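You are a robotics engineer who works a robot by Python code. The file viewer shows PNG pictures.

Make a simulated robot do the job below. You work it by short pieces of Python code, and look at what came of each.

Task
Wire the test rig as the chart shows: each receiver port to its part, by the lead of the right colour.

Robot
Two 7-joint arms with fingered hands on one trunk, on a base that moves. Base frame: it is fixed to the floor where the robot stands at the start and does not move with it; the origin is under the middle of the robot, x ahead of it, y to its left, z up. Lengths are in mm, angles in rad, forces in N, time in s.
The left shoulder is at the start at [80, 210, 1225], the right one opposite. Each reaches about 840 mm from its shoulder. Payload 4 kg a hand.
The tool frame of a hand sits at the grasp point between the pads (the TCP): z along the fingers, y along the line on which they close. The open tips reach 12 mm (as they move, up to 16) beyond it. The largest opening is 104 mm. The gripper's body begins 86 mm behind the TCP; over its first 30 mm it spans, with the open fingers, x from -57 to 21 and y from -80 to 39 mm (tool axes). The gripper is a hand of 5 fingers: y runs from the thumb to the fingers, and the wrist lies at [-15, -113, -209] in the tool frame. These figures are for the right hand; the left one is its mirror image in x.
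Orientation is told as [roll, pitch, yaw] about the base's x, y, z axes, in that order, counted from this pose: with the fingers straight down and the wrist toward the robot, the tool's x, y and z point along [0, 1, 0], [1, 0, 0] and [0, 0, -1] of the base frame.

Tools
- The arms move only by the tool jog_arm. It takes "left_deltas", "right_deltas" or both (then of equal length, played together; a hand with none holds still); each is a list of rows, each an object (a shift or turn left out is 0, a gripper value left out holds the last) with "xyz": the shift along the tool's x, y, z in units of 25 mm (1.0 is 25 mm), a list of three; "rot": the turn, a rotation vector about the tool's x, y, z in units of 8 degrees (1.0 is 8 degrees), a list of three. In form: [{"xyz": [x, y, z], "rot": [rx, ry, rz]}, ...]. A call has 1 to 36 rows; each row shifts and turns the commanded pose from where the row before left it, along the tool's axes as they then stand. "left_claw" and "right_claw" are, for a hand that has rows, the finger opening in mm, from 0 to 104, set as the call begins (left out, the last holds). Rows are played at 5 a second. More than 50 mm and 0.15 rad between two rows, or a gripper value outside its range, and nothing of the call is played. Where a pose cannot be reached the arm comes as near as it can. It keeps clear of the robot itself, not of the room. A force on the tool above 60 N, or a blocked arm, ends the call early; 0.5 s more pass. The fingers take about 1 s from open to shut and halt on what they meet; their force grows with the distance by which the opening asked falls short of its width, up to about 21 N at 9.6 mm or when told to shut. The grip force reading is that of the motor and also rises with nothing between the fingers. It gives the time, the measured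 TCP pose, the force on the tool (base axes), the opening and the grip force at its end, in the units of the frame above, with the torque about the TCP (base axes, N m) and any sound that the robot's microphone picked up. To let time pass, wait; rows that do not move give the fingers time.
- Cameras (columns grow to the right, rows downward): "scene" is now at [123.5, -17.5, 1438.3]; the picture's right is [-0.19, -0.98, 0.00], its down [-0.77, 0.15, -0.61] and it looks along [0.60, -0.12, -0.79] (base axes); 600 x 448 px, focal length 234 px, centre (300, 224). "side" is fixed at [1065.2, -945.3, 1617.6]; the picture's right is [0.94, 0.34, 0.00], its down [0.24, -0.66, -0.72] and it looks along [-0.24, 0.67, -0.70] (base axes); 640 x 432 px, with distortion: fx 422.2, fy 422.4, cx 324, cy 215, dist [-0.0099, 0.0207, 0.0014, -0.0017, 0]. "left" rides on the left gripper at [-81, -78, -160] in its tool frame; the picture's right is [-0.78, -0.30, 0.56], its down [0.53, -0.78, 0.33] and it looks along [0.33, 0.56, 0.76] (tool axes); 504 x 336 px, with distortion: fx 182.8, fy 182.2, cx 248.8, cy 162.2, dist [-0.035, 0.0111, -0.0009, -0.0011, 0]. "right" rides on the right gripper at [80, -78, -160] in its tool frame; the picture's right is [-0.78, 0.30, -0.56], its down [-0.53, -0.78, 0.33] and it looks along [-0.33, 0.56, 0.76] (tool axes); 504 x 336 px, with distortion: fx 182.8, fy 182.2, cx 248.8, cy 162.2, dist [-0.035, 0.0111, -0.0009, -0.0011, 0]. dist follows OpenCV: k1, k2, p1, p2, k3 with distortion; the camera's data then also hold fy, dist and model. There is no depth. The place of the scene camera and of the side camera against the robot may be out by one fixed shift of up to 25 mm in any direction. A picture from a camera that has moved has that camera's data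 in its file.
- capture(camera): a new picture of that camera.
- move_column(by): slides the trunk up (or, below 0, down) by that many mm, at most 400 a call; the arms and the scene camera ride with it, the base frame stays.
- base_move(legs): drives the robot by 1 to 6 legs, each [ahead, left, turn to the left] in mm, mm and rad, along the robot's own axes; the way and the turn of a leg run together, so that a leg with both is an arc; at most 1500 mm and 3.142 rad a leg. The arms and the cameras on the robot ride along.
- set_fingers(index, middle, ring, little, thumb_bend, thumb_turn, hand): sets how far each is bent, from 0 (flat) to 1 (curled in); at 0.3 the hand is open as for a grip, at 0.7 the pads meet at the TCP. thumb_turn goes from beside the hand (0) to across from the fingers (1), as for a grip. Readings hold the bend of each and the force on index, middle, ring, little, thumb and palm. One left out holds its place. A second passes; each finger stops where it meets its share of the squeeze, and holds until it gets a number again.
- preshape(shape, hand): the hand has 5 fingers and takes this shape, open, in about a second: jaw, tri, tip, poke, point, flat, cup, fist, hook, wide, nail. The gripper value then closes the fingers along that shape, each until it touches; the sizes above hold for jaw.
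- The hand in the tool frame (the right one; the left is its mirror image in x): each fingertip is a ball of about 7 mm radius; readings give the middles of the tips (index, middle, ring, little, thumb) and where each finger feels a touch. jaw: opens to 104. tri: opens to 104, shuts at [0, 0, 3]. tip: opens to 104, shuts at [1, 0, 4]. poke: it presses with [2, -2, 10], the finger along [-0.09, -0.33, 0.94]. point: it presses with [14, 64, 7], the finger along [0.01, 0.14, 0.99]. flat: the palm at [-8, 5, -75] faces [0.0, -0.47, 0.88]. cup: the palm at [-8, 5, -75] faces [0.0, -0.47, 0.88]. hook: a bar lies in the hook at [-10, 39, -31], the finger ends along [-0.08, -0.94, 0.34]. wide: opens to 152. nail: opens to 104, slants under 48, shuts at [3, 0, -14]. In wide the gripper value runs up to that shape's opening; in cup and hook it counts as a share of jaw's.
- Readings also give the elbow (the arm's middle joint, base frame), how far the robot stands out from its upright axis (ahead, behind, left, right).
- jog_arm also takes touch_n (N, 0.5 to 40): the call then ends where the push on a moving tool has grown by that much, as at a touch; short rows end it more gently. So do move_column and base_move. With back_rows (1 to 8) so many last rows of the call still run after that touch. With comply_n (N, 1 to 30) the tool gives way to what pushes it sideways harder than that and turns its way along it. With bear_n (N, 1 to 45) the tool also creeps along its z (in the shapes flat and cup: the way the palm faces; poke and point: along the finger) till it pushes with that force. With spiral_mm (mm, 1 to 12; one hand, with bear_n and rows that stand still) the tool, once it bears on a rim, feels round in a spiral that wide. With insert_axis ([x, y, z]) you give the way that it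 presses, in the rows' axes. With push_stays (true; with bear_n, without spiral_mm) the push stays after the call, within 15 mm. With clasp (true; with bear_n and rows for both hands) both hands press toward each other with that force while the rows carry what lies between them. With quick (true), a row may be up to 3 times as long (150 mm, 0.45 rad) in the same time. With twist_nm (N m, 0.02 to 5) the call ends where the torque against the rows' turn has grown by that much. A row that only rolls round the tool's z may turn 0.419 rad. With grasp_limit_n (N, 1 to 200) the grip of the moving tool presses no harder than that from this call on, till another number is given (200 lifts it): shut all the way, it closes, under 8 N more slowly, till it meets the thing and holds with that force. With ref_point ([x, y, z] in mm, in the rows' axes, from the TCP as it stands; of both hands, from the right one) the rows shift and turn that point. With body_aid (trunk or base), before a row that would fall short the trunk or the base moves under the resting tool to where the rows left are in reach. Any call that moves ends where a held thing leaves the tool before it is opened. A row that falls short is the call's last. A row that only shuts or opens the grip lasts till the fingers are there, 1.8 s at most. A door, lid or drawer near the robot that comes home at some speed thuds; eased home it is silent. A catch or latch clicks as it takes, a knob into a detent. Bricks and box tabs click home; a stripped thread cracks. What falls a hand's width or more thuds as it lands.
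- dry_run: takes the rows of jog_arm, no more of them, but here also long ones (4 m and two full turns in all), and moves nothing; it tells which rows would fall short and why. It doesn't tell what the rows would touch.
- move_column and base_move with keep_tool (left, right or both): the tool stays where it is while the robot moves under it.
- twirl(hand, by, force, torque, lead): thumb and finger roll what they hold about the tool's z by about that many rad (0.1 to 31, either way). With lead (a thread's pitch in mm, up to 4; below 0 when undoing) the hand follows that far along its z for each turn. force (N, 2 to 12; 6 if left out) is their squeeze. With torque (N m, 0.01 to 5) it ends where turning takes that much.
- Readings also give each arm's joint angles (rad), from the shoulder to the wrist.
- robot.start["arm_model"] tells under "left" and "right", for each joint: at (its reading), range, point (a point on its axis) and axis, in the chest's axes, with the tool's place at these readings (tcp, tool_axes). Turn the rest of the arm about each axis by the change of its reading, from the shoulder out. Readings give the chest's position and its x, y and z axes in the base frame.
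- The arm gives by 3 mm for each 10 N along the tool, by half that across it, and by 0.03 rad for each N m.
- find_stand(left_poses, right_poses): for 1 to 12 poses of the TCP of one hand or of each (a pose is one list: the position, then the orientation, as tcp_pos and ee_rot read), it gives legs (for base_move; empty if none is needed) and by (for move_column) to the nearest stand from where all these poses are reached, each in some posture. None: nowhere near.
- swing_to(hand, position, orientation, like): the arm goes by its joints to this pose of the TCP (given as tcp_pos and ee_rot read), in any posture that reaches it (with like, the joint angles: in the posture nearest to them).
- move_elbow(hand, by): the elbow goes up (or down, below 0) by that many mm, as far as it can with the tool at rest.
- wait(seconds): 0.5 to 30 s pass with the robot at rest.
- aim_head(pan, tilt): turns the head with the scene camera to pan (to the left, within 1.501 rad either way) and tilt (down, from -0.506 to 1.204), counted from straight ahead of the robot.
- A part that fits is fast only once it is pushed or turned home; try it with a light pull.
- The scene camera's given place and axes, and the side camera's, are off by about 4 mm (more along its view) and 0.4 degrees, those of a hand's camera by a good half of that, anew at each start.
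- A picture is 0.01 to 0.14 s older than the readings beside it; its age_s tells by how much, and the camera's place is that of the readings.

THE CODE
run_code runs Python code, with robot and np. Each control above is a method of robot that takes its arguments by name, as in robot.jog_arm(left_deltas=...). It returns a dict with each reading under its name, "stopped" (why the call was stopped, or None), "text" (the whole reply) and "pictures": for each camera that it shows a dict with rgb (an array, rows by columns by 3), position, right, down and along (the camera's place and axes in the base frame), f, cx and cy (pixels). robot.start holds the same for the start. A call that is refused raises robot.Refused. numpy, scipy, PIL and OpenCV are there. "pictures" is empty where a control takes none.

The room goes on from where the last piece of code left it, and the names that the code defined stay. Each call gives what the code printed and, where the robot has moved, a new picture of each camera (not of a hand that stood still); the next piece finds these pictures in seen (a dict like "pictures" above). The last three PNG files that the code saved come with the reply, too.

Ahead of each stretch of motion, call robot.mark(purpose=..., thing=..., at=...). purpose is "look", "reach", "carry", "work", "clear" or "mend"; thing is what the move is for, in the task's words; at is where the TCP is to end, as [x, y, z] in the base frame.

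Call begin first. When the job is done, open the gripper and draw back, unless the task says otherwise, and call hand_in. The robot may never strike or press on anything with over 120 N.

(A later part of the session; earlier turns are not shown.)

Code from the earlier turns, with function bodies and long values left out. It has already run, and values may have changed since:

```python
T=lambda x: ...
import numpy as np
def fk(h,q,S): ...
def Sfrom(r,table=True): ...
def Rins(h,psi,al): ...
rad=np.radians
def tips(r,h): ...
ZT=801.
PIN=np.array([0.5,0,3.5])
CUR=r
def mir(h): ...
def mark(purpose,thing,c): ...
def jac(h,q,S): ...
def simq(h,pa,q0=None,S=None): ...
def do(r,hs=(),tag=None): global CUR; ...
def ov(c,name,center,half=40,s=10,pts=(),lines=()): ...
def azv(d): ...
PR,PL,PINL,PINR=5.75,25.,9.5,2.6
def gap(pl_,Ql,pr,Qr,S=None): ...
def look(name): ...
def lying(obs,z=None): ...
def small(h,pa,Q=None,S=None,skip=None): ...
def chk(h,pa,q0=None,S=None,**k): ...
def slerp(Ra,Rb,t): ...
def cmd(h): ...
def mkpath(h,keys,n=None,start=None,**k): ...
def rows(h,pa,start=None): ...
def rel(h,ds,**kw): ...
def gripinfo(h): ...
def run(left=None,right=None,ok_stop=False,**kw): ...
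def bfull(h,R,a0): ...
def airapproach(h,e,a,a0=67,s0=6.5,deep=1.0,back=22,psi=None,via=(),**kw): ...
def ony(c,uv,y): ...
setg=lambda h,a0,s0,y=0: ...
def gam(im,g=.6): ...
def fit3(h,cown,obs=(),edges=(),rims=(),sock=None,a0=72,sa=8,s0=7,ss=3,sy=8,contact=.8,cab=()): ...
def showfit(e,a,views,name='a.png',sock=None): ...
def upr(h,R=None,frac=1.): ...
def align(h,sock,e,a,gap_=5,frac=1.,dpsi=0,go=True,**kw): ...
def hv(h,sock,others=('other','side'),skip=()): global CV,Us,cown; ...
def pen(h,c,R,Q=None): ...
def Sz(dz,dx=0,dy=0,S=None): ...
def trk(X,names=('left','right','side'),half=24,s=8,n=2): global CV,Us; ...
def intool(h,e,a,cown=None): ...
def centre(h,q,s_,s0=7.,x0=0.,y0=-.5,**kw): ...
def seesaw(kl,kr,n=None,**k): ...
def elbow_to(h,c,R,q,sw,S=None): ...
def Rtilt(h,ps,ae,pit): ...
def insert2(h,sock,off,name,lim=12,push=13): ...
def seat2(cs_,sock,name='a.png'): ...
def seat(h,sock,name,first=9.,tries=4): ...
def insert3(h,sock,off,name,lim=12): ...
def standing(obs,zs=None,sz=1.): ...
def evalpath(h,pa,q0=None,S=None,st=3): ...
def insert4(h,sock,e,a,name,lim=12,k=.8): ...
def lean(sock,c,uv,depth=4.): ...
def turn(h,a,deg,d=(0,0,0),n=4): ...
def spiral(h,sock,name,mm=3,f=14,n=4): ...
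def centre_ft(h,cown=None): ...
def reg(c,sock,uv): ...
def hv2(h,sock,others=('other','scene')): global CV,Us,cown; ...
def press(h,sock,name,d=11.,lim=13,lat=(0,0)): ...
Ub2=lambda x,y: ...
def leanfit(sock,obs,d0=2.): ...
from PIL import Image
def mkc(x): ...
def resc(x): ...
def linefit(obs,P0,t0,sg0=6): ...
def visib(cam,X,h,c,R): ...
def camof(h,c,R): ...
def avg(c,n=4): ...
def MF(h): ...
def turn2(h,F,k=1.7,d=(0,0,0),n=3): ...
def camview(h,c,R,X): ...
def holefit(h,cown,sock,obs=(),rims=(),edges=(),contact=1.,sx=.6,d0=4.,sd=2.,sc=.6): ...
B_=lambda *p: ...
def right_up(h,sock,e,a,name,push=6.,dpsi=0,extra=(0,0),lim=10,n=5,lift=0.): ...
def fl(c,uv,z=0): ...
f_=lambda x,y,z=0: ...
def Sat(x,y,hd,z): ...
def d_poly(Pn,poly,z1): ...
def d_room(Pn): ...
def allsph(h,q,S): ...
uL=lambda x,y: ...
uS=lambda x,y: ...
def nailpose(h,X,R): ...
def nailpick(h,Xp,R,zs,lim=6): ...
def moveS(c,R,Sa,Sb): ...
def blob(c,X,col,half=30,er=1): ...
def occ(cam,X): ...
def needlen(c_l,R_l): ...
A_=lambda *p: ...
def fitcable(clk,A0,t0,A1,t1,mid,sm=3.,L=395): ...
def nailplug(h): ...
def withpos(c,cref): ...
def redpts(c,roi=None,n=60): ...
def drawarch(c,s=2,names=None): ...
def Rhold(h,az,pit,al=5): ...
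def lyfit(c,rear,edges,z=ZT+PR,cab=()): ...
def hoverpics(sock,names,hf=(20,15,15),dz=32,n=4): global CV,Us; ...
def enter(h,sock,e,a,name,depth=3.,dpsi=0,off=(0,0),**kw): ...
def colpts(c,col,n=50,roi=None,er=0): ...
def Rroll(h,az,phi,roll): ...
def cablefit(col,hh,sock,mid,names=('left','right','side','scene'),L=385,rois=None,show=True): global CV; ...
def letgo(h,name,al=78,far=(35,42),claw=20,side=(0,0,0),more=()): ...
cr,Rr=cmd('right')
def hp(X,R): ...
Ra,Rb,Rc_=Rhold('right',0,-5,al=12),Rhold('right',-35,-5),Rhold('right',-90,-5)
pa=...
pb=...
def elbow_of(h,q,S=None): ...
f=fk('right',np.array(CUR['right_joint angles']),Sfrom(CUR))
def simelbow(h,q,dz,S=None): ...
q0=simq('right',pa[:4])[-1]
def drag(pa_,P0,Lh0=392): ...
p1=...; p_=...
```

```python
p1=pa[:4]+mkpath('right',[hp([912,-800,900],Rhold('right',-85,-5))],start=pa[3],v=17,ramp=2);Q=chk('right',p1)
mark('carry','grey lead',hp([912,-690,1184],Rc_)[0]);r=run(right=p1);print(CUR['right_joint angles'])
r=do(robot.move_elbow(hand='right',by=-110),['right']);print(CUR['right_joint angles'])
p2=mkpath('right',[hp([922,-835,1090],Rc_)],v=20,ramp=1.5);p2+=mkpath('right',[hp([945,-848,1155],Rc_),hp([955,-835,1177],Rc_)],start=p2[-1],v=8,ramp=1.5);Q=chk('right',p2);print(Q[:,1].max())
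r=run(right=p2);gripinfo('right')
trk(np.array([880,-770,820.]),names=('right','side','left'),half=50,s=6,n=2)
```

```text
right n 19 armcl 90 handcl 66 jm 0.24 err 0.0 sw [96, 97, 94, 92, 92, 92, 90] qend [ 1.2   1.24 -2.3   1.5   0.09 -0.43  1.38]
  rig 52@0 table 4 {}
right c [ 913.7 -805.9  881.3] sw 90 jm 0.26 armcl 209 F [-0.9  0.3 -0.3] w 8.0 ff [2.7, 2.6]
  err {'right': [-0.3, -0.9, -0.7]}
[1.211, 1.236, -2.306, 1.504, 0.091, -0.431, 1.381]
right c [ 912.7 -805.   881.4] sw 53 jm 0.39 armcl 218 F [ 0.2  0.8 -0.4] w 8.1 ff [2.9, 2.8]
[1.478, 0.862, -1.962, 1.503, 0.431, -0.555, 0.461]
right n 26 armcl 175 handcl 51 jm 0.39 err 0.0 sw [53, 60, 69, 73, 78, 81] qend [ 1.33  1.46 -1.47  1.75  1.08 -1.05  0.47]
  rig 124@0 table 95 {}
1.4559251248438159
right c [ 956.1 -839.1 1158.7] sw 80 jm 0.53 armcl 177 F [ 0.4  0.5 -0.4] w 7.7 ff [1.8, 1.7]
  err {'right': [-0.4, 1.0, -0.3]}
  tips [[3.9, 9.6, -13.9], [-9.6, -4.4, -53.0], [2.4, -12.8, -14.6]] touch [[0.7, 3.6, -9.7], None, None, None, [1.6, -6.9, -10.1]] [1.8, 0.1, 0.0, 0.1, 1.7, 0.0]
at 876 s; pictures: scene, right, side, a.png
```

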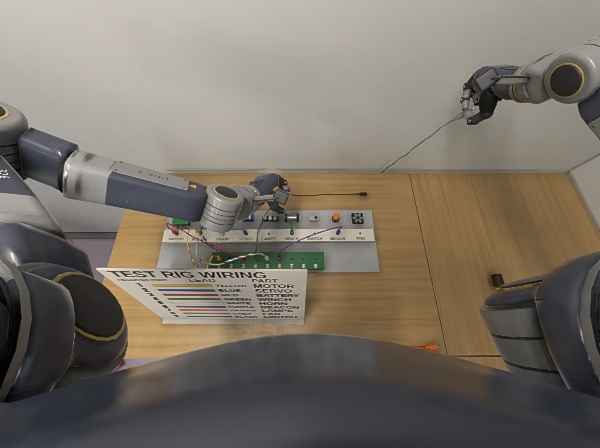

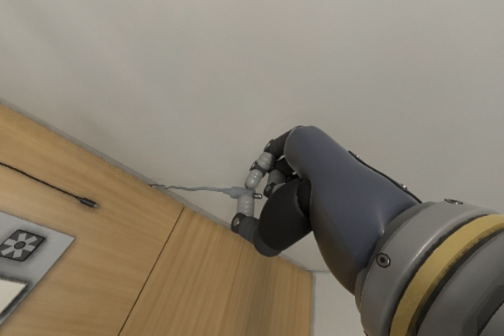

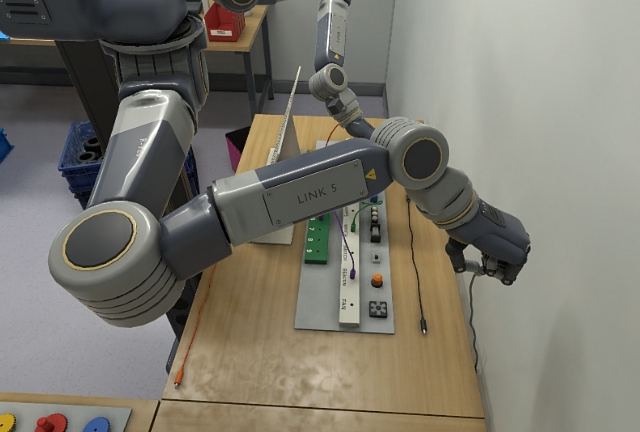

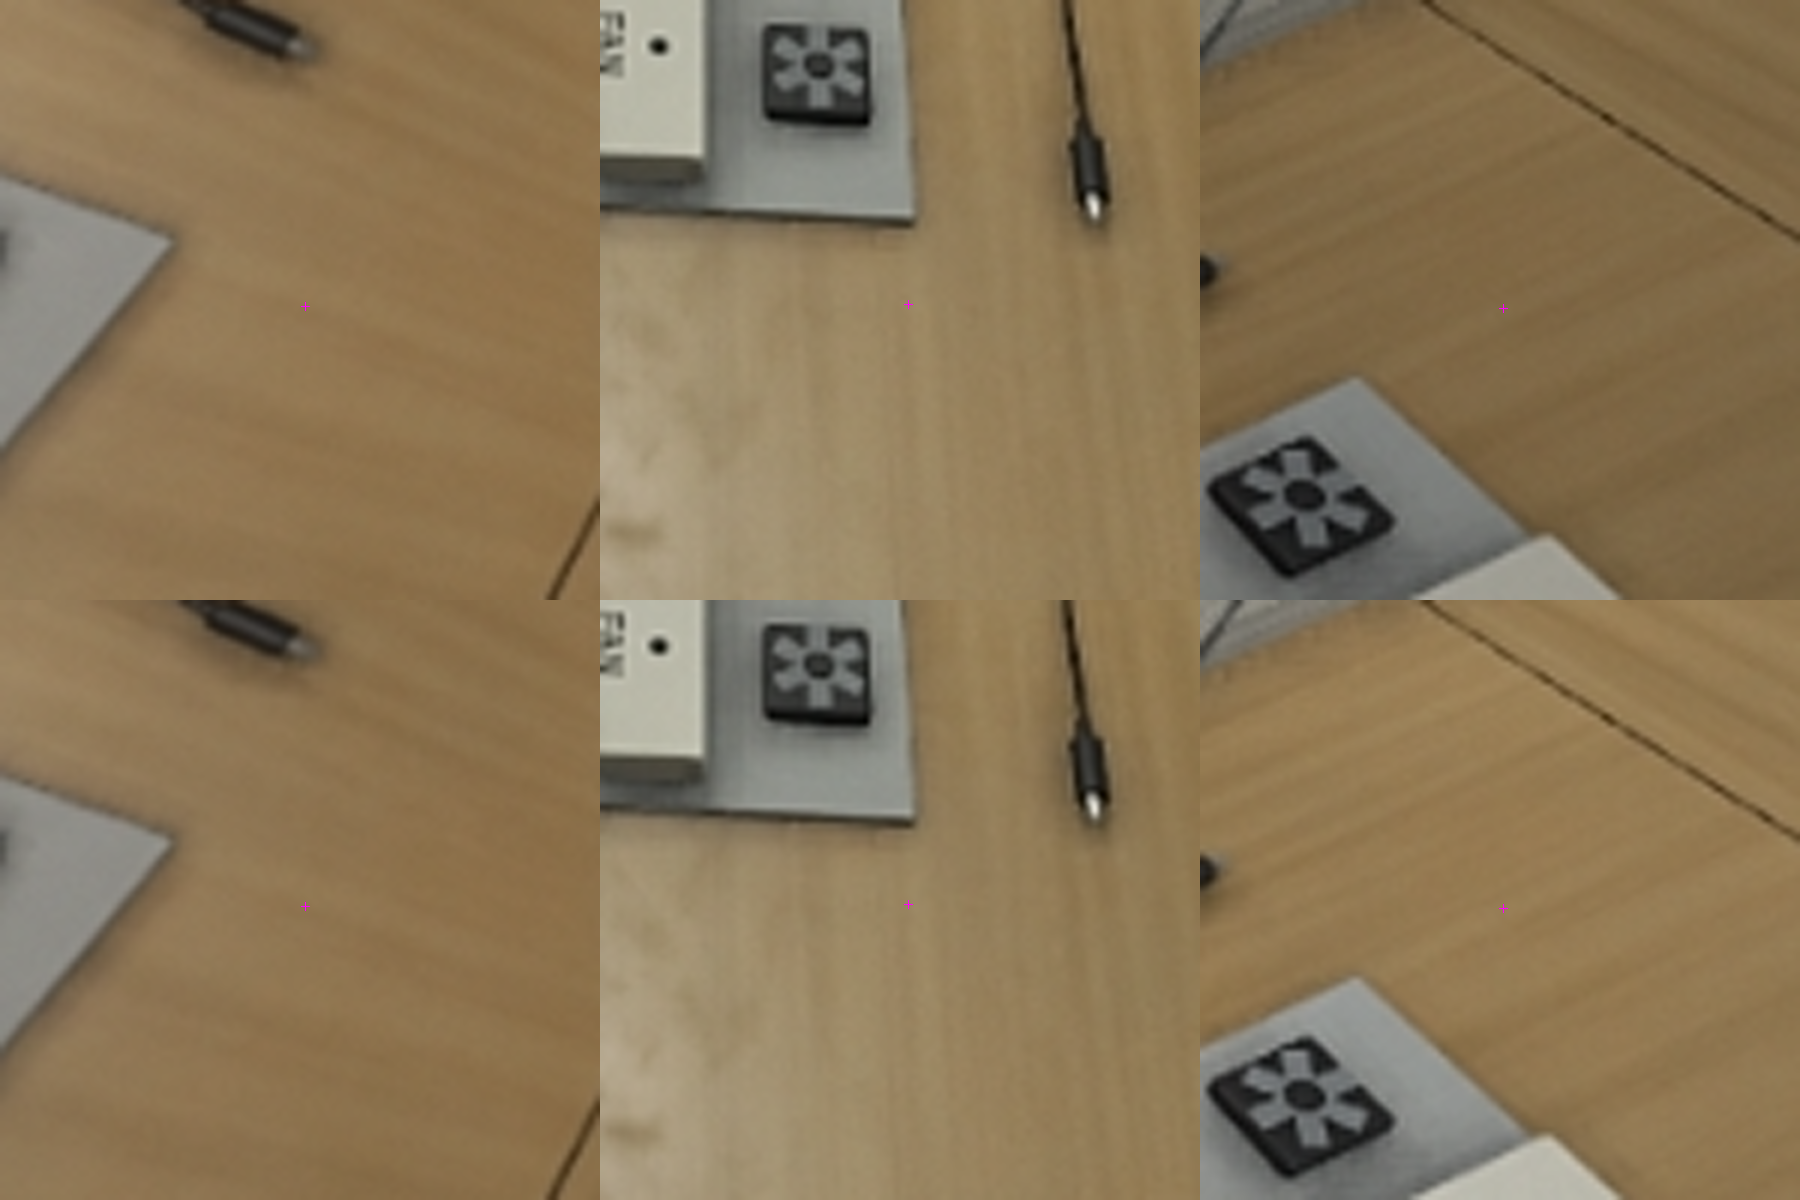

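```python
CV=[look(n) for n in('right','side','left','scene')];m,_=nailplug('right');X=np.array([1045,-790,805.])
o=[ov(c_,None,X,30,8) for c_ in CV];Us=[x[1] for x in o];o2=[ov(c_,None,m,30,8) for c_ in (CV[0],CV[1],CV[3],CV[3])]
Image.fromarray(np.vstack([np.hstack([gam(x[0]) for x in o]),np.hstack([gam(x[0]) for x in o2])])).save('a.png')
```

```text
at 876 s; pictures: a.png
```

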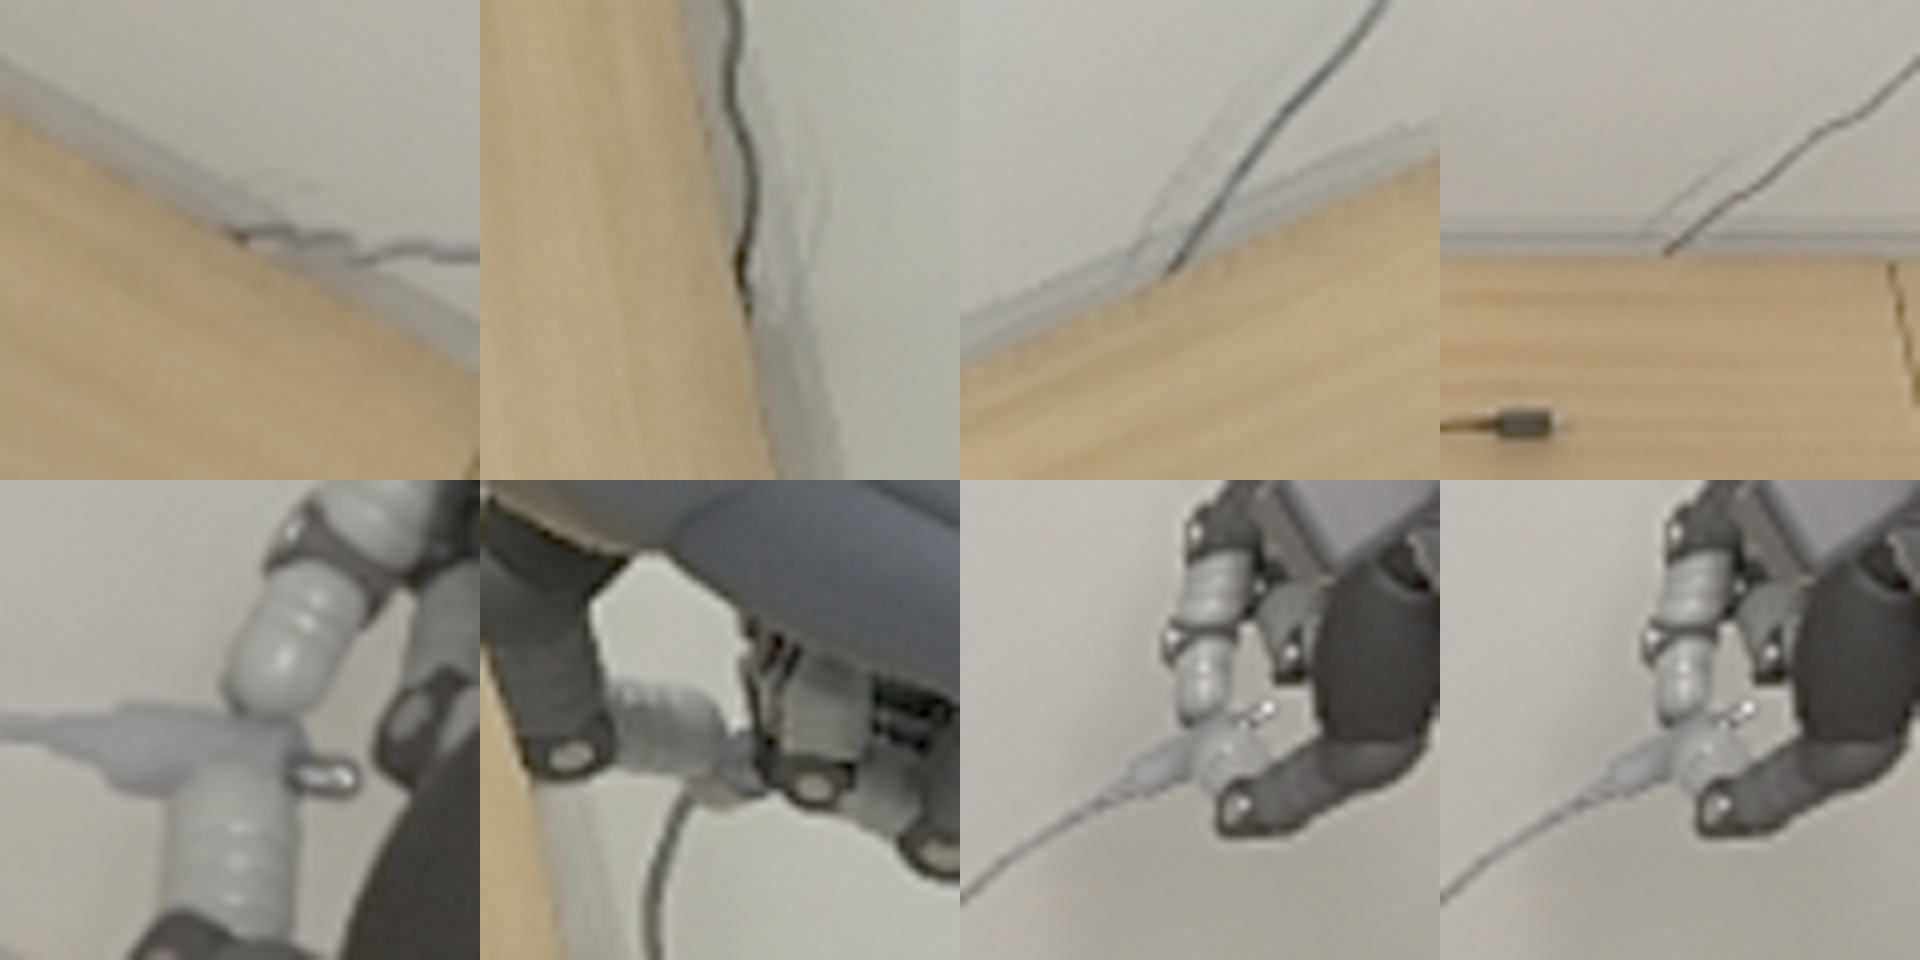

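```python
cr,Rr=cmd('right');Rd=Rhold('right',-80,-3,al=3)
keys=[(cr+[-18,0,32],Rr),(cr+[-60,0,46],Rr),(cr+[-150,0,-25],Rr),(np.array([705,-845,960.]),Rd),hp([650,-850,835],Rd)]
pa=mkpath('right',keys,v=27,ramp=1.5);d,Q=evalpath('right',pa,st=1);print(len(pa),d);print(np.array([p[0] for p in pa]).round(0).tolist());print(Q[::3].round(2));small('right',pa,Q)
print(robot.dry_run(right_deltas=rows('right',pa))['text'][:200])
```

```text
22 {'j2': 1.51, 'jm': -0.01, 'q6': 1.08, 'arm': 56, 'body': -11, 'hcl': 54, 'err': 0.0, 'dq': 0.57}
[[953.0, -840.0, 1168.0], [939.0, -840.0, 1190.0], [915.0, -840.0, 1202.0], [890.0, -840.0, 1204.0], [867.0, -840.0, 1195.0], [845.0, -840.0, 1177.0], [825.0, -840.0, 1155.0], [807.0, -840.0, 1134.0], [790.0, -840.0, 1114.0], [775.0, -840.0, 1093.0], [761.0, -841.0, 1070.0], [748.0, -842.0, 1047.0], [735.0, -842.0, 1023.0], [723.0, -843.0, 998.0], [711.0, -844.0, 974.0], [700.0, -845.0, 950.0], [690.0, -847.0, 926.0], [680.0, -848.0, 901.0], [671.0, -850.0, 876.0], [662.0, -852.0, 851.0], [654.0, -854.0, 825.0], [652.0, -854.0, 817.0]]
[[ 1.34  1.46 -1.44  1.76  1.1  -1.08  0.45]
 [ 1.53  1.51 -1.34  1.97  1.22 -1.16  0.44]
 [ 1.79  1.37 -1.48  2.18  1.11 -1.09  0.39]
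 [ 1.88  0.3  -1.1   2.25  0.68 -1.66 -0.44]
 [ 1.88 -0.11 -0.77  2.16  0.58 -1.73 -1.07]
 [ 1.88 -0.26 -0.54  2.    0.57 -1.68 -1.46]
 [ 1.88 -0.3  -0.38  1.79  0.6  -1.56 -1.73]
 [ 1.88 -0.26 -0.3   1.58  0.63 -1.45 -1.9 ]]
  rig 117@21 table 23 {}
every row is in reach
right fingertips at the last pose, as now bent (base frame): [[876.0, -622.0, 834.0], [867.0, -639.0, 873.0], [872.0, -654.0, 882.0], [876.0, -664.0, 889.0], [857.0, -633.0, 834.
at 876 s; pictures: scene, side
```

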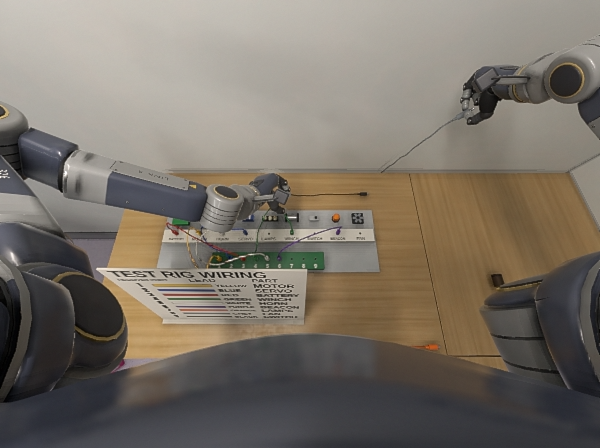

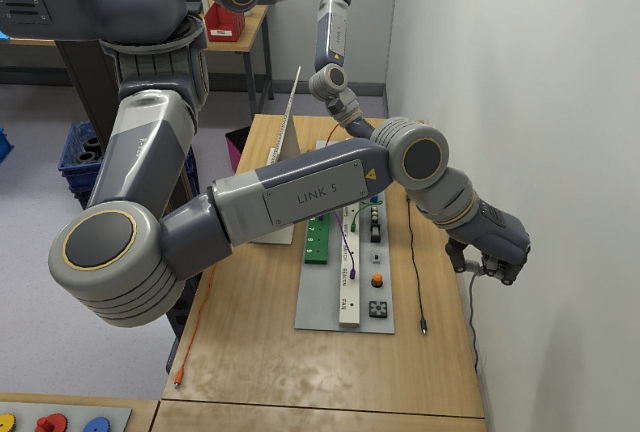

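```python
for X2,az2,mid in[([720,-800,835],-85,[800,-790,1020]),([700,-790,835],-80,[810,-780,1000]),([760,-870,835],-90,[820,-850,1020]),([830,-1040,835],-85,[850,-920,1040]),([800,-990,835],-80,[850,-890,1040])]:
    Rd=Rhold('right',az2,-3,al=3)
    keys=[(cr+[-18,0,32],Rr),(cr+[-58,6,46],Rr),(cr+[-105,15,-25],Rr),(np.array(mid,float),slerp(Rr,Rd,.6)),hp(X2,Rd)]
    pa=mkpath('right',keys,v=27,ramp=1.5);d,Q=evalpath('right',pa,st=1);print(X2,len(pa),d,Q[:,0].max().round(2),Q[-1].round(2))
```

```text
[720, -800, 835] 21 {'j2': 1.51, 'jm': -0.01, 'q6': 0.28, 'arm': 167, 'body': 163, 'hcl': 54, 'err': 24.3, 'dq': 0.15} 1.88 [ 1.88  1.03 -2.56  1.62 -0.33 -0.28  1.24]
[700, -790, 835] 21 {'j2': 1.51, 'jm': -0.01, 'q6': 0.22, 'arm': 168, 'body': 168, 'hcl': 54, 'err': 37.9, 'dq': 0.21} 1.88 [ 1.88  1.05 -2.57  1.62 -0.3  -0.22  1.16]
[760, -870, 835] 20 {'j2': 1.51, 'jm': -0.01, 'q6': 0.18, 'arm': 166, 'body': 187, 'hcl': 54, 'err': 0.0, 'dq': 0.15} 1.88 [ 1.88  1.03 -2.43  1.49 -0.   -0.18  0.96]
[830, -1040, 835] 23 {'j2': 1.51, 'jm': 0.07, 'q6': 0.59, 'arm': 164, 'body': 170, 'hcl': 54, 'err': 0.0, 'dq': 0.16} 1.8 [ 1.56  0.84 -1.56  0.72  1.82 -0.64 -1.34]
[800, -990, 835] 22 {'j2': 1.51, 'jm': 0.06, 'q6': 0.55, 'arm': 165, 'body': 164, 'hcl': 54, 'err': 0.0, 'dq': 0.15} 1.8 [ 1.77  0.83 -1.77  0.98  1.76 -0.61 -1.29]
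at 876 s; pictures: none, as the robot has not moved
```

```python
Rd=Rhold('right',-88,-3,al=3)
keys=[(cr+[-16,0,34],Rr),(cr+[-58,4,54],Rr),(cr+[-100,0,10],Rr),(np.array([850,-915,1040.]),slerp(Rr,Rd,.6)),hp([828,-1030,836],Rd)]
pa=mkpath('right',keys,v=27,ramp=1.5);d,Q=evalpath('right',pa,st=1);print(len(pa),d);assert d['jm']>0.02
mark('mend','grey lead',pa[-1][0]);r=run(right=pa,ok_stop=True);gripinfo('right');print(r['stopped'])
CV=[look(n) for n in('right','side')];m,_=nailplug('right')
Image.fromarray(np.hstack([gam(ov(CV[0],None,m,40,9)[0]),gam(ov(CV[1],None,[880,-800,805],90,4)[0])])).save('a.png')
```

```text
22 {'j2': 1.53, 'jm': 0.05, 'q6': 0.54, 'arm': 166, 'body': 168, 'hcl': 54, 'err': 0.0, 'dq': 0.17}
right c [  830.3 -1035.2   817.5] sw 22 jm 0.24 armcl 165 F [ 0.6  0.6 -0.1] w 5.6 ff [2.9, 2.8]
  err {'right': [1.2, -0.8, -0.2]}
  tips [[4.0, 9.3, -13.4], [-9.6, -4.4, -53.0], [2.1, -12.6, -15.4]] touch [[-0.1, 4.1, -9.2], None, None, None, [-0.2, -7.5, -8.4]] [2.9, 0.0, 0.0, 0.0, 2.8, 0.0]
None
at 881 s; pictures: scene, right, side, a.png
```

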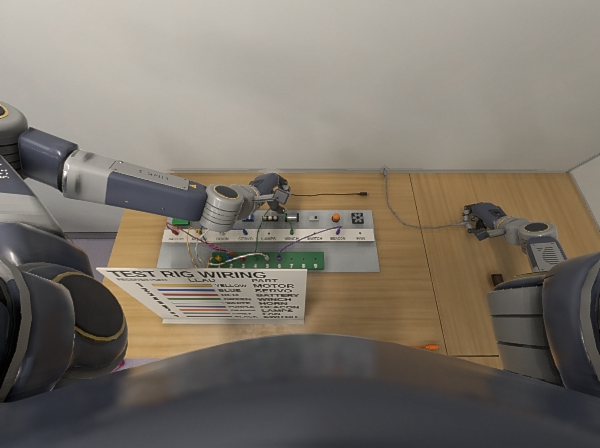

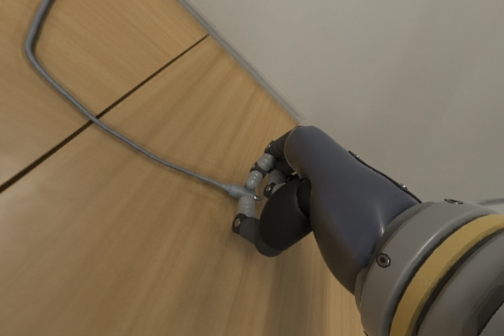

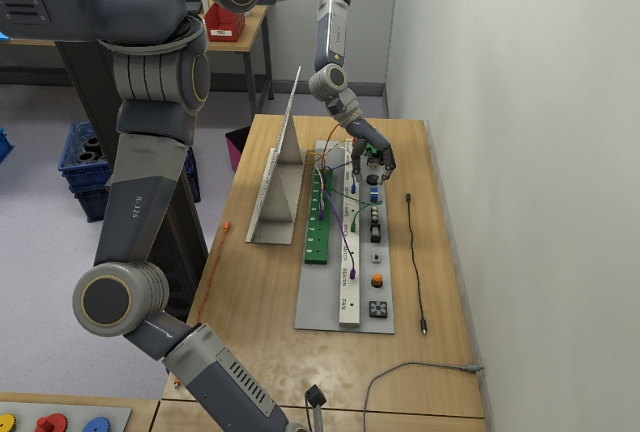

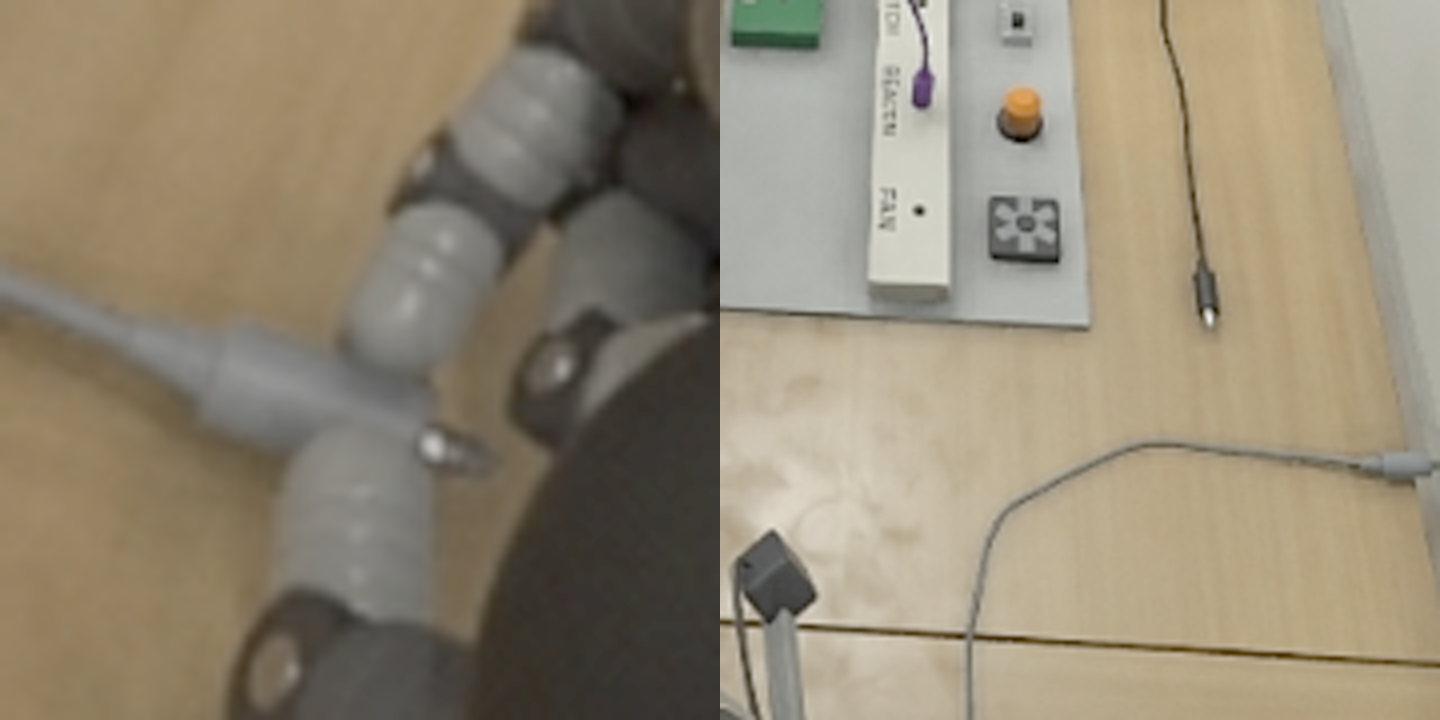

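```python
cr,Rr=cmd('right');m,_=nailplug('right')
pa=mkpath('right',[(cr+[-38,-14,-10],Rr)],v=9,ramp=1.5);d,Q=evalpath('right',pa,st=1);print(d);assert d['jm']>.03 and d['err']<1
mark('mend','grey lead',pa[-1][0]-[0,0,15]);r=run(right=pa)
r=rel('right',[[0,0,-2]]*10,touch_n=1.5);print(r['stopped'],(T(tips(CUR,'right'))[[0,4],2]-ZT).round(1));gripinfo('right')
r=rel('right',[[0,0,0]]*3+[[0,0,3]]*2,right_claw=22);print((T(tips(CUR,'right'))[[0,4],2]-ZT).round(1))
CV=[avg(look(n),3) for n in('right','side')];m,_=nailplug('right')
o=[ov(CV[0],None,m-[0,0,8],30,12),ov(CV[1],None,[880,-800,805],90,4)];Us=[x[1] for x in o];Image.fromarray(np.hstack([gam(x[0]) for x in o])).save('a.png')
```

```text
{'j2': 0.83, 'jm': 0.16, 'q6': 0.58, 'arm': 155, 'body': 161, 'hcl': 179, 'err': 0.0, 'dq': 0.03}
right c [  791.7 -1046.6   808.1] sw 14 jm 0.14 armcl 155 F [ 0.8  0.2 -0.4] w 5.4 ff [2.9, 2.7]
  err {'right': [-0.0, 2.3, 0.5]}
right c [  789.6 -1048.4   794.2] sw 12 jm 0.18 armcl 143 F [0.9 0.6 0.3] w 5.8 ff [3.6, 3.8]
NOTE ['stopped in row 8 (right hand): touch']
stopped in row 8 (right hand): the force on the tool changed by as much as was asked; the commanded pose now lies on the row's line, as far along as the tool got [10.4 10.6]
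  tips [[3.8, 8.6, -13.5], [-8.5, -3.5, -53.9], [3.0, -12.6, -14.8]] touch [[1.7, 4.0, -9.4], None, None, None, [-0.3, -8.0, -7.6]] [3.6, 0.0, 0.1, 0.1, 3.8, 0.1]
right c [  791.6 -1049.    800.7] sw 12 jm 0.16 armcl 149 F [-0.9 -0.   0. ] w 21.7 ff [0.0, 0.0]
[17.3 16.8]
at 887 s; pictures: scene, right, side, a.png
```

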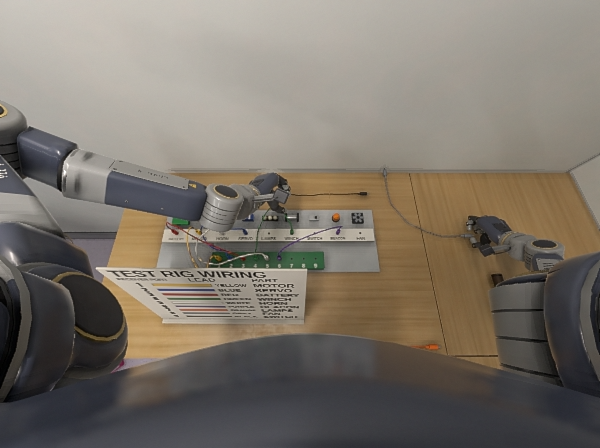

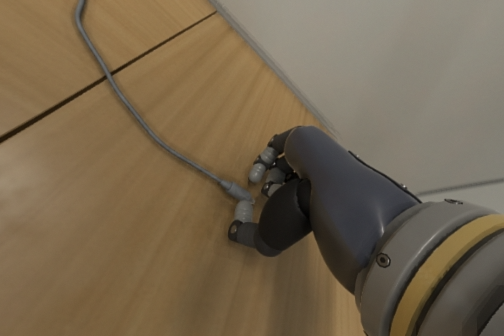

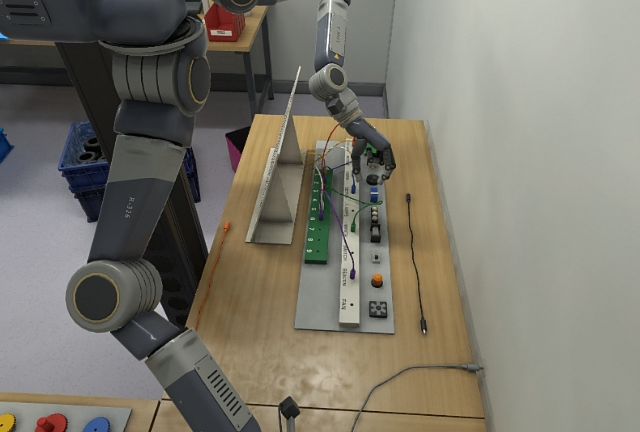

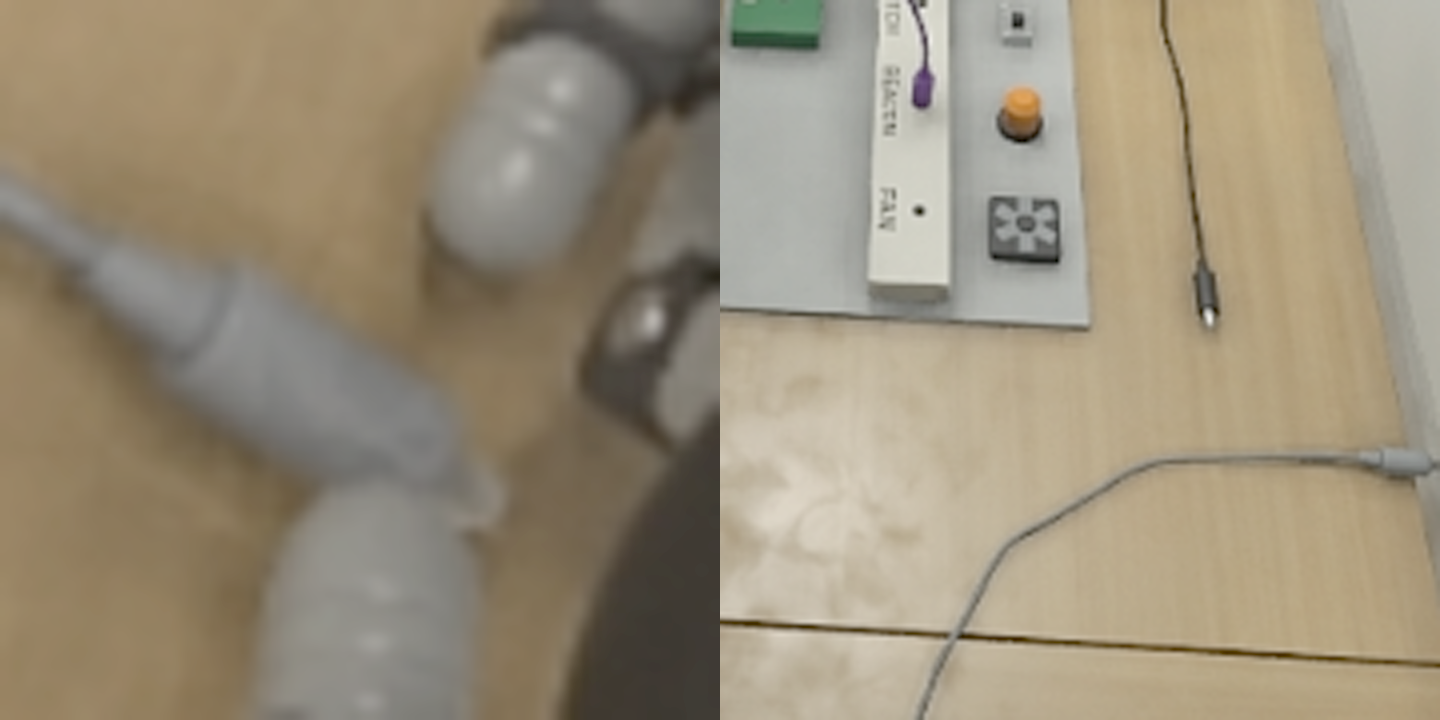

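```python
eG,azG=lying([(CV[0],Us[0](208,328),Us[0](400,446))],z=ZT+PR);XG=eG+azv(azG)*11.5;print((T(tips(CUR,'right'))[[0,4]].mean(0)-XG).round(1))
mark('mend','grey lead',XG+Rd[:,2]*18.5);r=nailpick('right',XG,Rd,ZT)
cr,Rr=cmd('right');r=run(right=[(cr+[0,0,8*k],Rr) for k in(1,2,3)]+[(cr+[0,0,24],Rr)]);gripinfo('right')
CV=[look('right')];m,_=nailplug('right');Image.fromarray(gam(ov(CV[0],None,m,40,9)[0])).save('a.png')
```

```text
rear [  785.5 -1029.1   806.3] az -84.5 res [-4.1 -1.3  4.7  1.1 -0.8]
[ 3.2 -5.1 11.7]
NOTE ['stopped in row 10 (right hand): touch']
touch True tips z [6.1 5.8] dxy [0.8 2.1] [0.1, 0.0, 0.1, 0.0, 0.7, 0.0]
right c [  788.5 -1043.2   789.7] sw 10 jm 0.17 armcl 137 F [-0.1 -0.4  3.4] w 7.6 ff [7.0, 7.0]
  tips [[3.9, 10.0, -14.3], [-8.3, -2.0, -59.3], [3.0, -13.6, -15.7]] touch [[3.6, 6.3, -12.3], None, None, None, [3.4, -8.2, -14.0]] [7.0, 0.1, 0.1, 0.0, 7.0, 0.0]
  tip z [6.8 6.9]
right c [  789.1 -1043.4   810.8] sw 12 jm 0.11 armcl 159 F [-0.2 -1.5 -0.4] w 6.9 ff [5.1, 5.2]
  err {'right': [0.6, -0.2, -2.9]}
  tips [[3.9, 10.0, -14.3], [-8.3, -2.0, -59.3], [3.0, -13.6, -15.7]] touch [[4.7, 4.7, -12.9], None, None, None, [3.0, -6.5, -13.8]] [5.1, 0.0, 0.0, 0.0, 5.2, 0.1]
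at 894 s; pictures: scene, right, side, a.png
```

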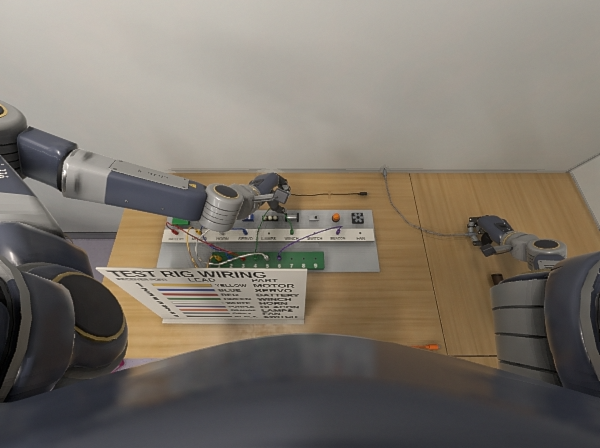

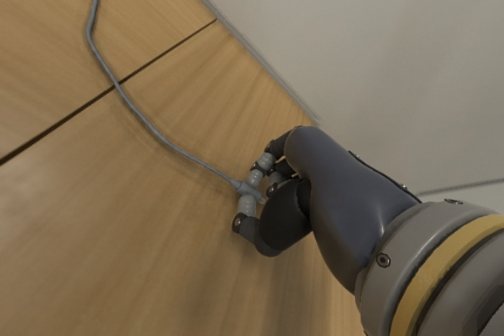

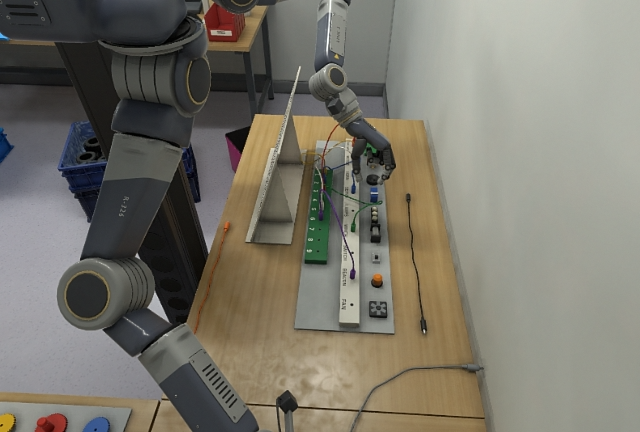

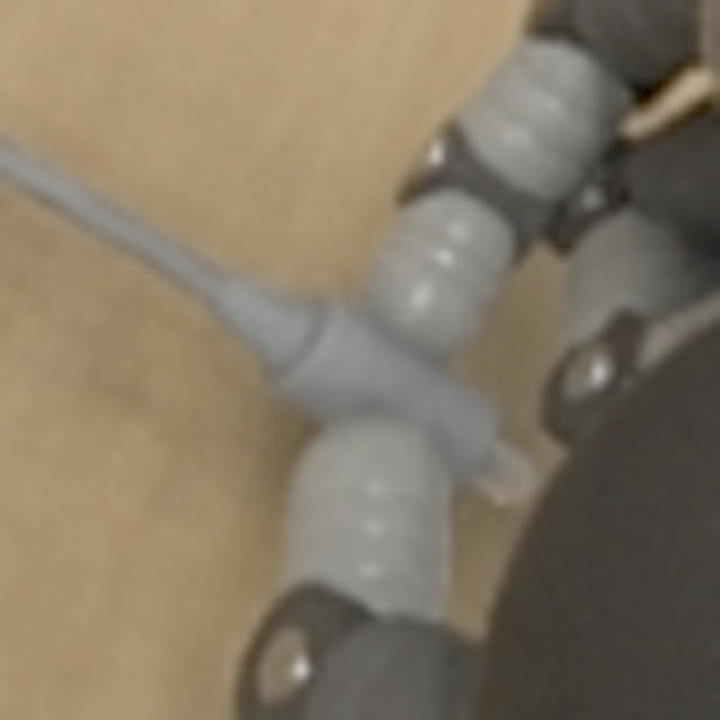

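```python
cr,Rr=cmd('right')
p1=mkpath('right',[hp([830,-985,900],Rr),hp([862,-900,1040],Rc_),hp([868,-868,1135],Rc_)],v=20,ramp=2);p2=mkpath('right',[hp([872,-862,1186],Rc_)],start=p1[-1],v=5,ramp=1.5)
d,Q=evalpath('right',p1+p2,st=1);print(len(p1+p2),d,Q[:,0].max().round(2),Q[-1].round(2));print(drag(p1+p2,[1050,-795],410)[::3].round(0).tolist())
assert d['jm']>0.02 and d['body']>40
mark('carry','grey lead',hp([912,-700,1190],Rc_)[0]);r=run(right=p1+p2);gripinfo('right');print(CUR['right_joint angles'])
trk(np.array([900,-780,820.]),names=('right','side','left'),half=50,s=6,n=2)
```

```text
33 {'j2': 1.33, 'jm': 0.06, 'q6': 0.55, 'arm': 163, 'body': 159, 'hcl': 134, 'err': 0.0, 'dq': 0.12} 1.81 [ 1.62  1.33 -1.37  1.97  1.13 -1.17  0.3 ]
[[1050.0, -795.0], [1050.0, -795.0], [1050.0, -795.0], [1050.0, -795.0], [1050.0, -795.0], [1050.0, -795.0], [1050.0, -795.0], [1050.0, -795.0], [1050.0, -795.0], [1050.0, -795.0], [1029.0, -795.0]]
right c [ 874.6 -866.8 1168.2] sw 75 jm 0.24 armcl 261 F [-0.5 -0.3 -1.2] w 7.1 ff [5.0, 5.2]
  err {'right': [1.0, 0.3, 0.2]}
  tips [[4.2, 8.1, -13.5], [-8.3, -2.0, -59.3], [2.7, -13.0, -15.0]] touch [[3.2, 4.6, -13.0], None, None, None, [2.1, -7.1, -13.4]] [5.0, 0.1, 0.0, 0.0, 5.2, 0.0]
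[1.628, 1.356, -1.375, 1.965, 1.159, -1.154, 0.291]
at 901 s; pictures: scene, right, side, a.png
```

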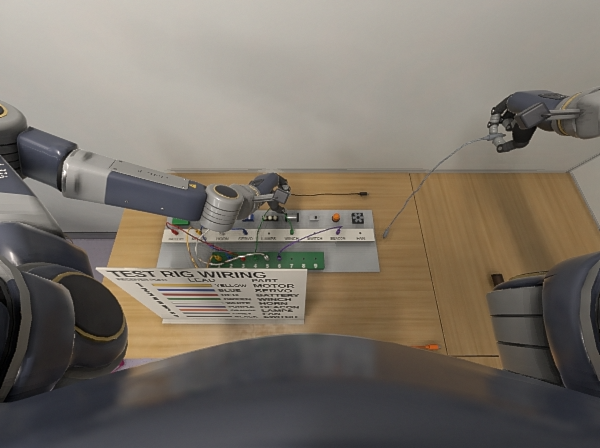

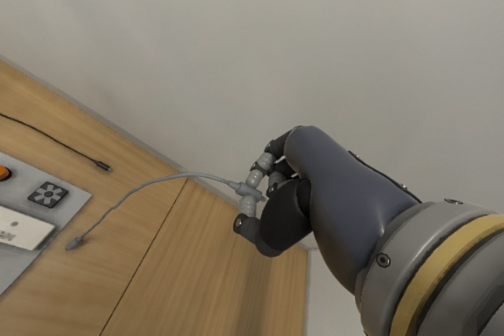

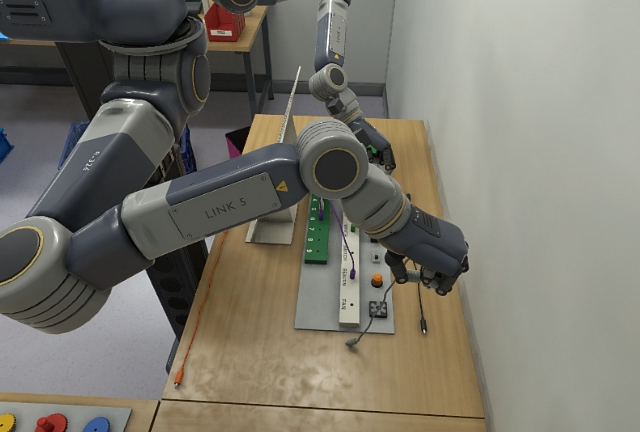

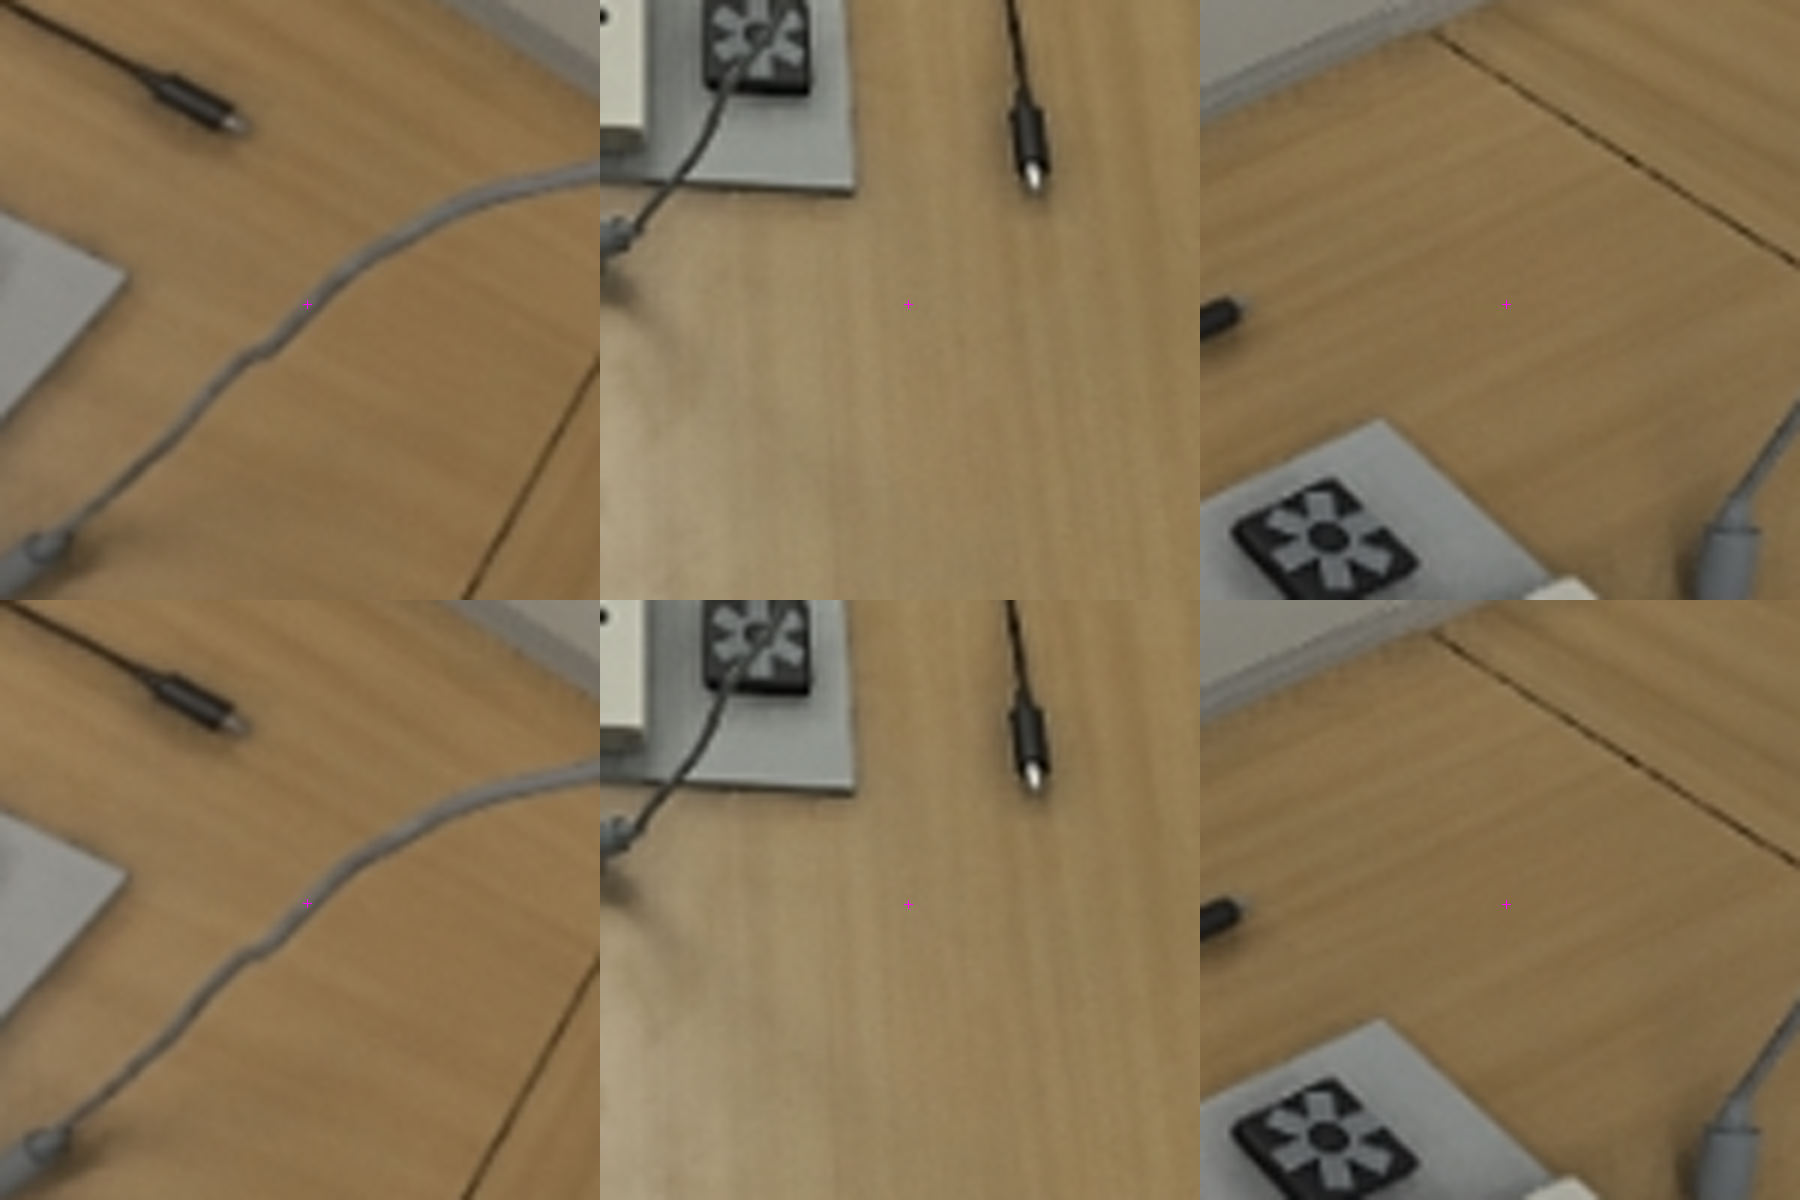

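```python
trk(np.array([780,-752,820.]),names=('right','side','left'),half=24,s=12,n=1)
cl,Rl=cmd('left');cr,Rr=cmd('right')
for ps in(20,35,50):
  for cg in([782,-757,829.5],):
    cg=np.array(cg);Rg=Rins('left',rad(ps),rad(76));b=bfull('left',Rg,76)
    pl=mkpath('left',[(np.array([865,-580,1000.]),slerp(Rl,Rg,.7)),(cg-b*40+[20,0,70],Rg),(cg-b*22+[0,0,6],Rg),(cg,Rg)],v=24);d,Ql=evalpath('left',pl,st=1);pr=mkpath('right',[hp([785,-845,1200],Rc_)],n=len(pl),ramp=5);dr,Qr=evalpath('right',pr);print(ps,len(pl),d,Ql[-1].round(2),gap(pl,Ql,pr,Qr),dr);small('left',pl,Ql)
```

```text
20 20 {'j2': 1.53, 'jm': 0.27, 'q6': 0.66, 'arm': 57, 'body': 58, 'hcl': 86, 'err': 0.0, 'dq': 0.1} [-0.73  1.07 -2.07  0.72  0.6  -0.66  2.04] 139 {'j2': 1.35, 'jm': -0.01, 'q6': 1.15, 'arm': 260, 'body': 191, 'hcl': 134, 'err': 0.0, 'dq': 0.06}
  rig 26@17 table 35 {}
35 21 {'j2': 1.62, 'jm': 0.27, 'q6': 0.41, 'arm': 60, 'body': 66, 'hcl': 86, 'err': 0.0, 'dq': 0.1} [-0.68  1.13 -2.24  0.73  0.67 -0.41  1.9 ] 151 {'j2': 1.35, 'jm': -0.01, 'q6': 1.15, 'arm': 260, 'body': 191, 'hcl': 134, 'err': 0.0, 'dq': 0.06}
  rig 25@18 table 35 {}
50 21 {'j2': 1.71, 'jm': -0.01, 'q6': 0.06, 'arm': 60, 'body': 70, 'hcl': 86, 'err': 0.0, 'dq': 0.29} [-0.66  1.15 -2.32  0.67  1.04 -0.16  1.39] 160 {'j2': 1.35, 'jm': -0.01, 'q6': 1.15, 'arm': 260, 'body': 191, 'hcl': 134, 'err': 0.0, 'dq': 0.06}
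  rig 24@19 table 35 {}
at 901 s; pictures: a.png
```

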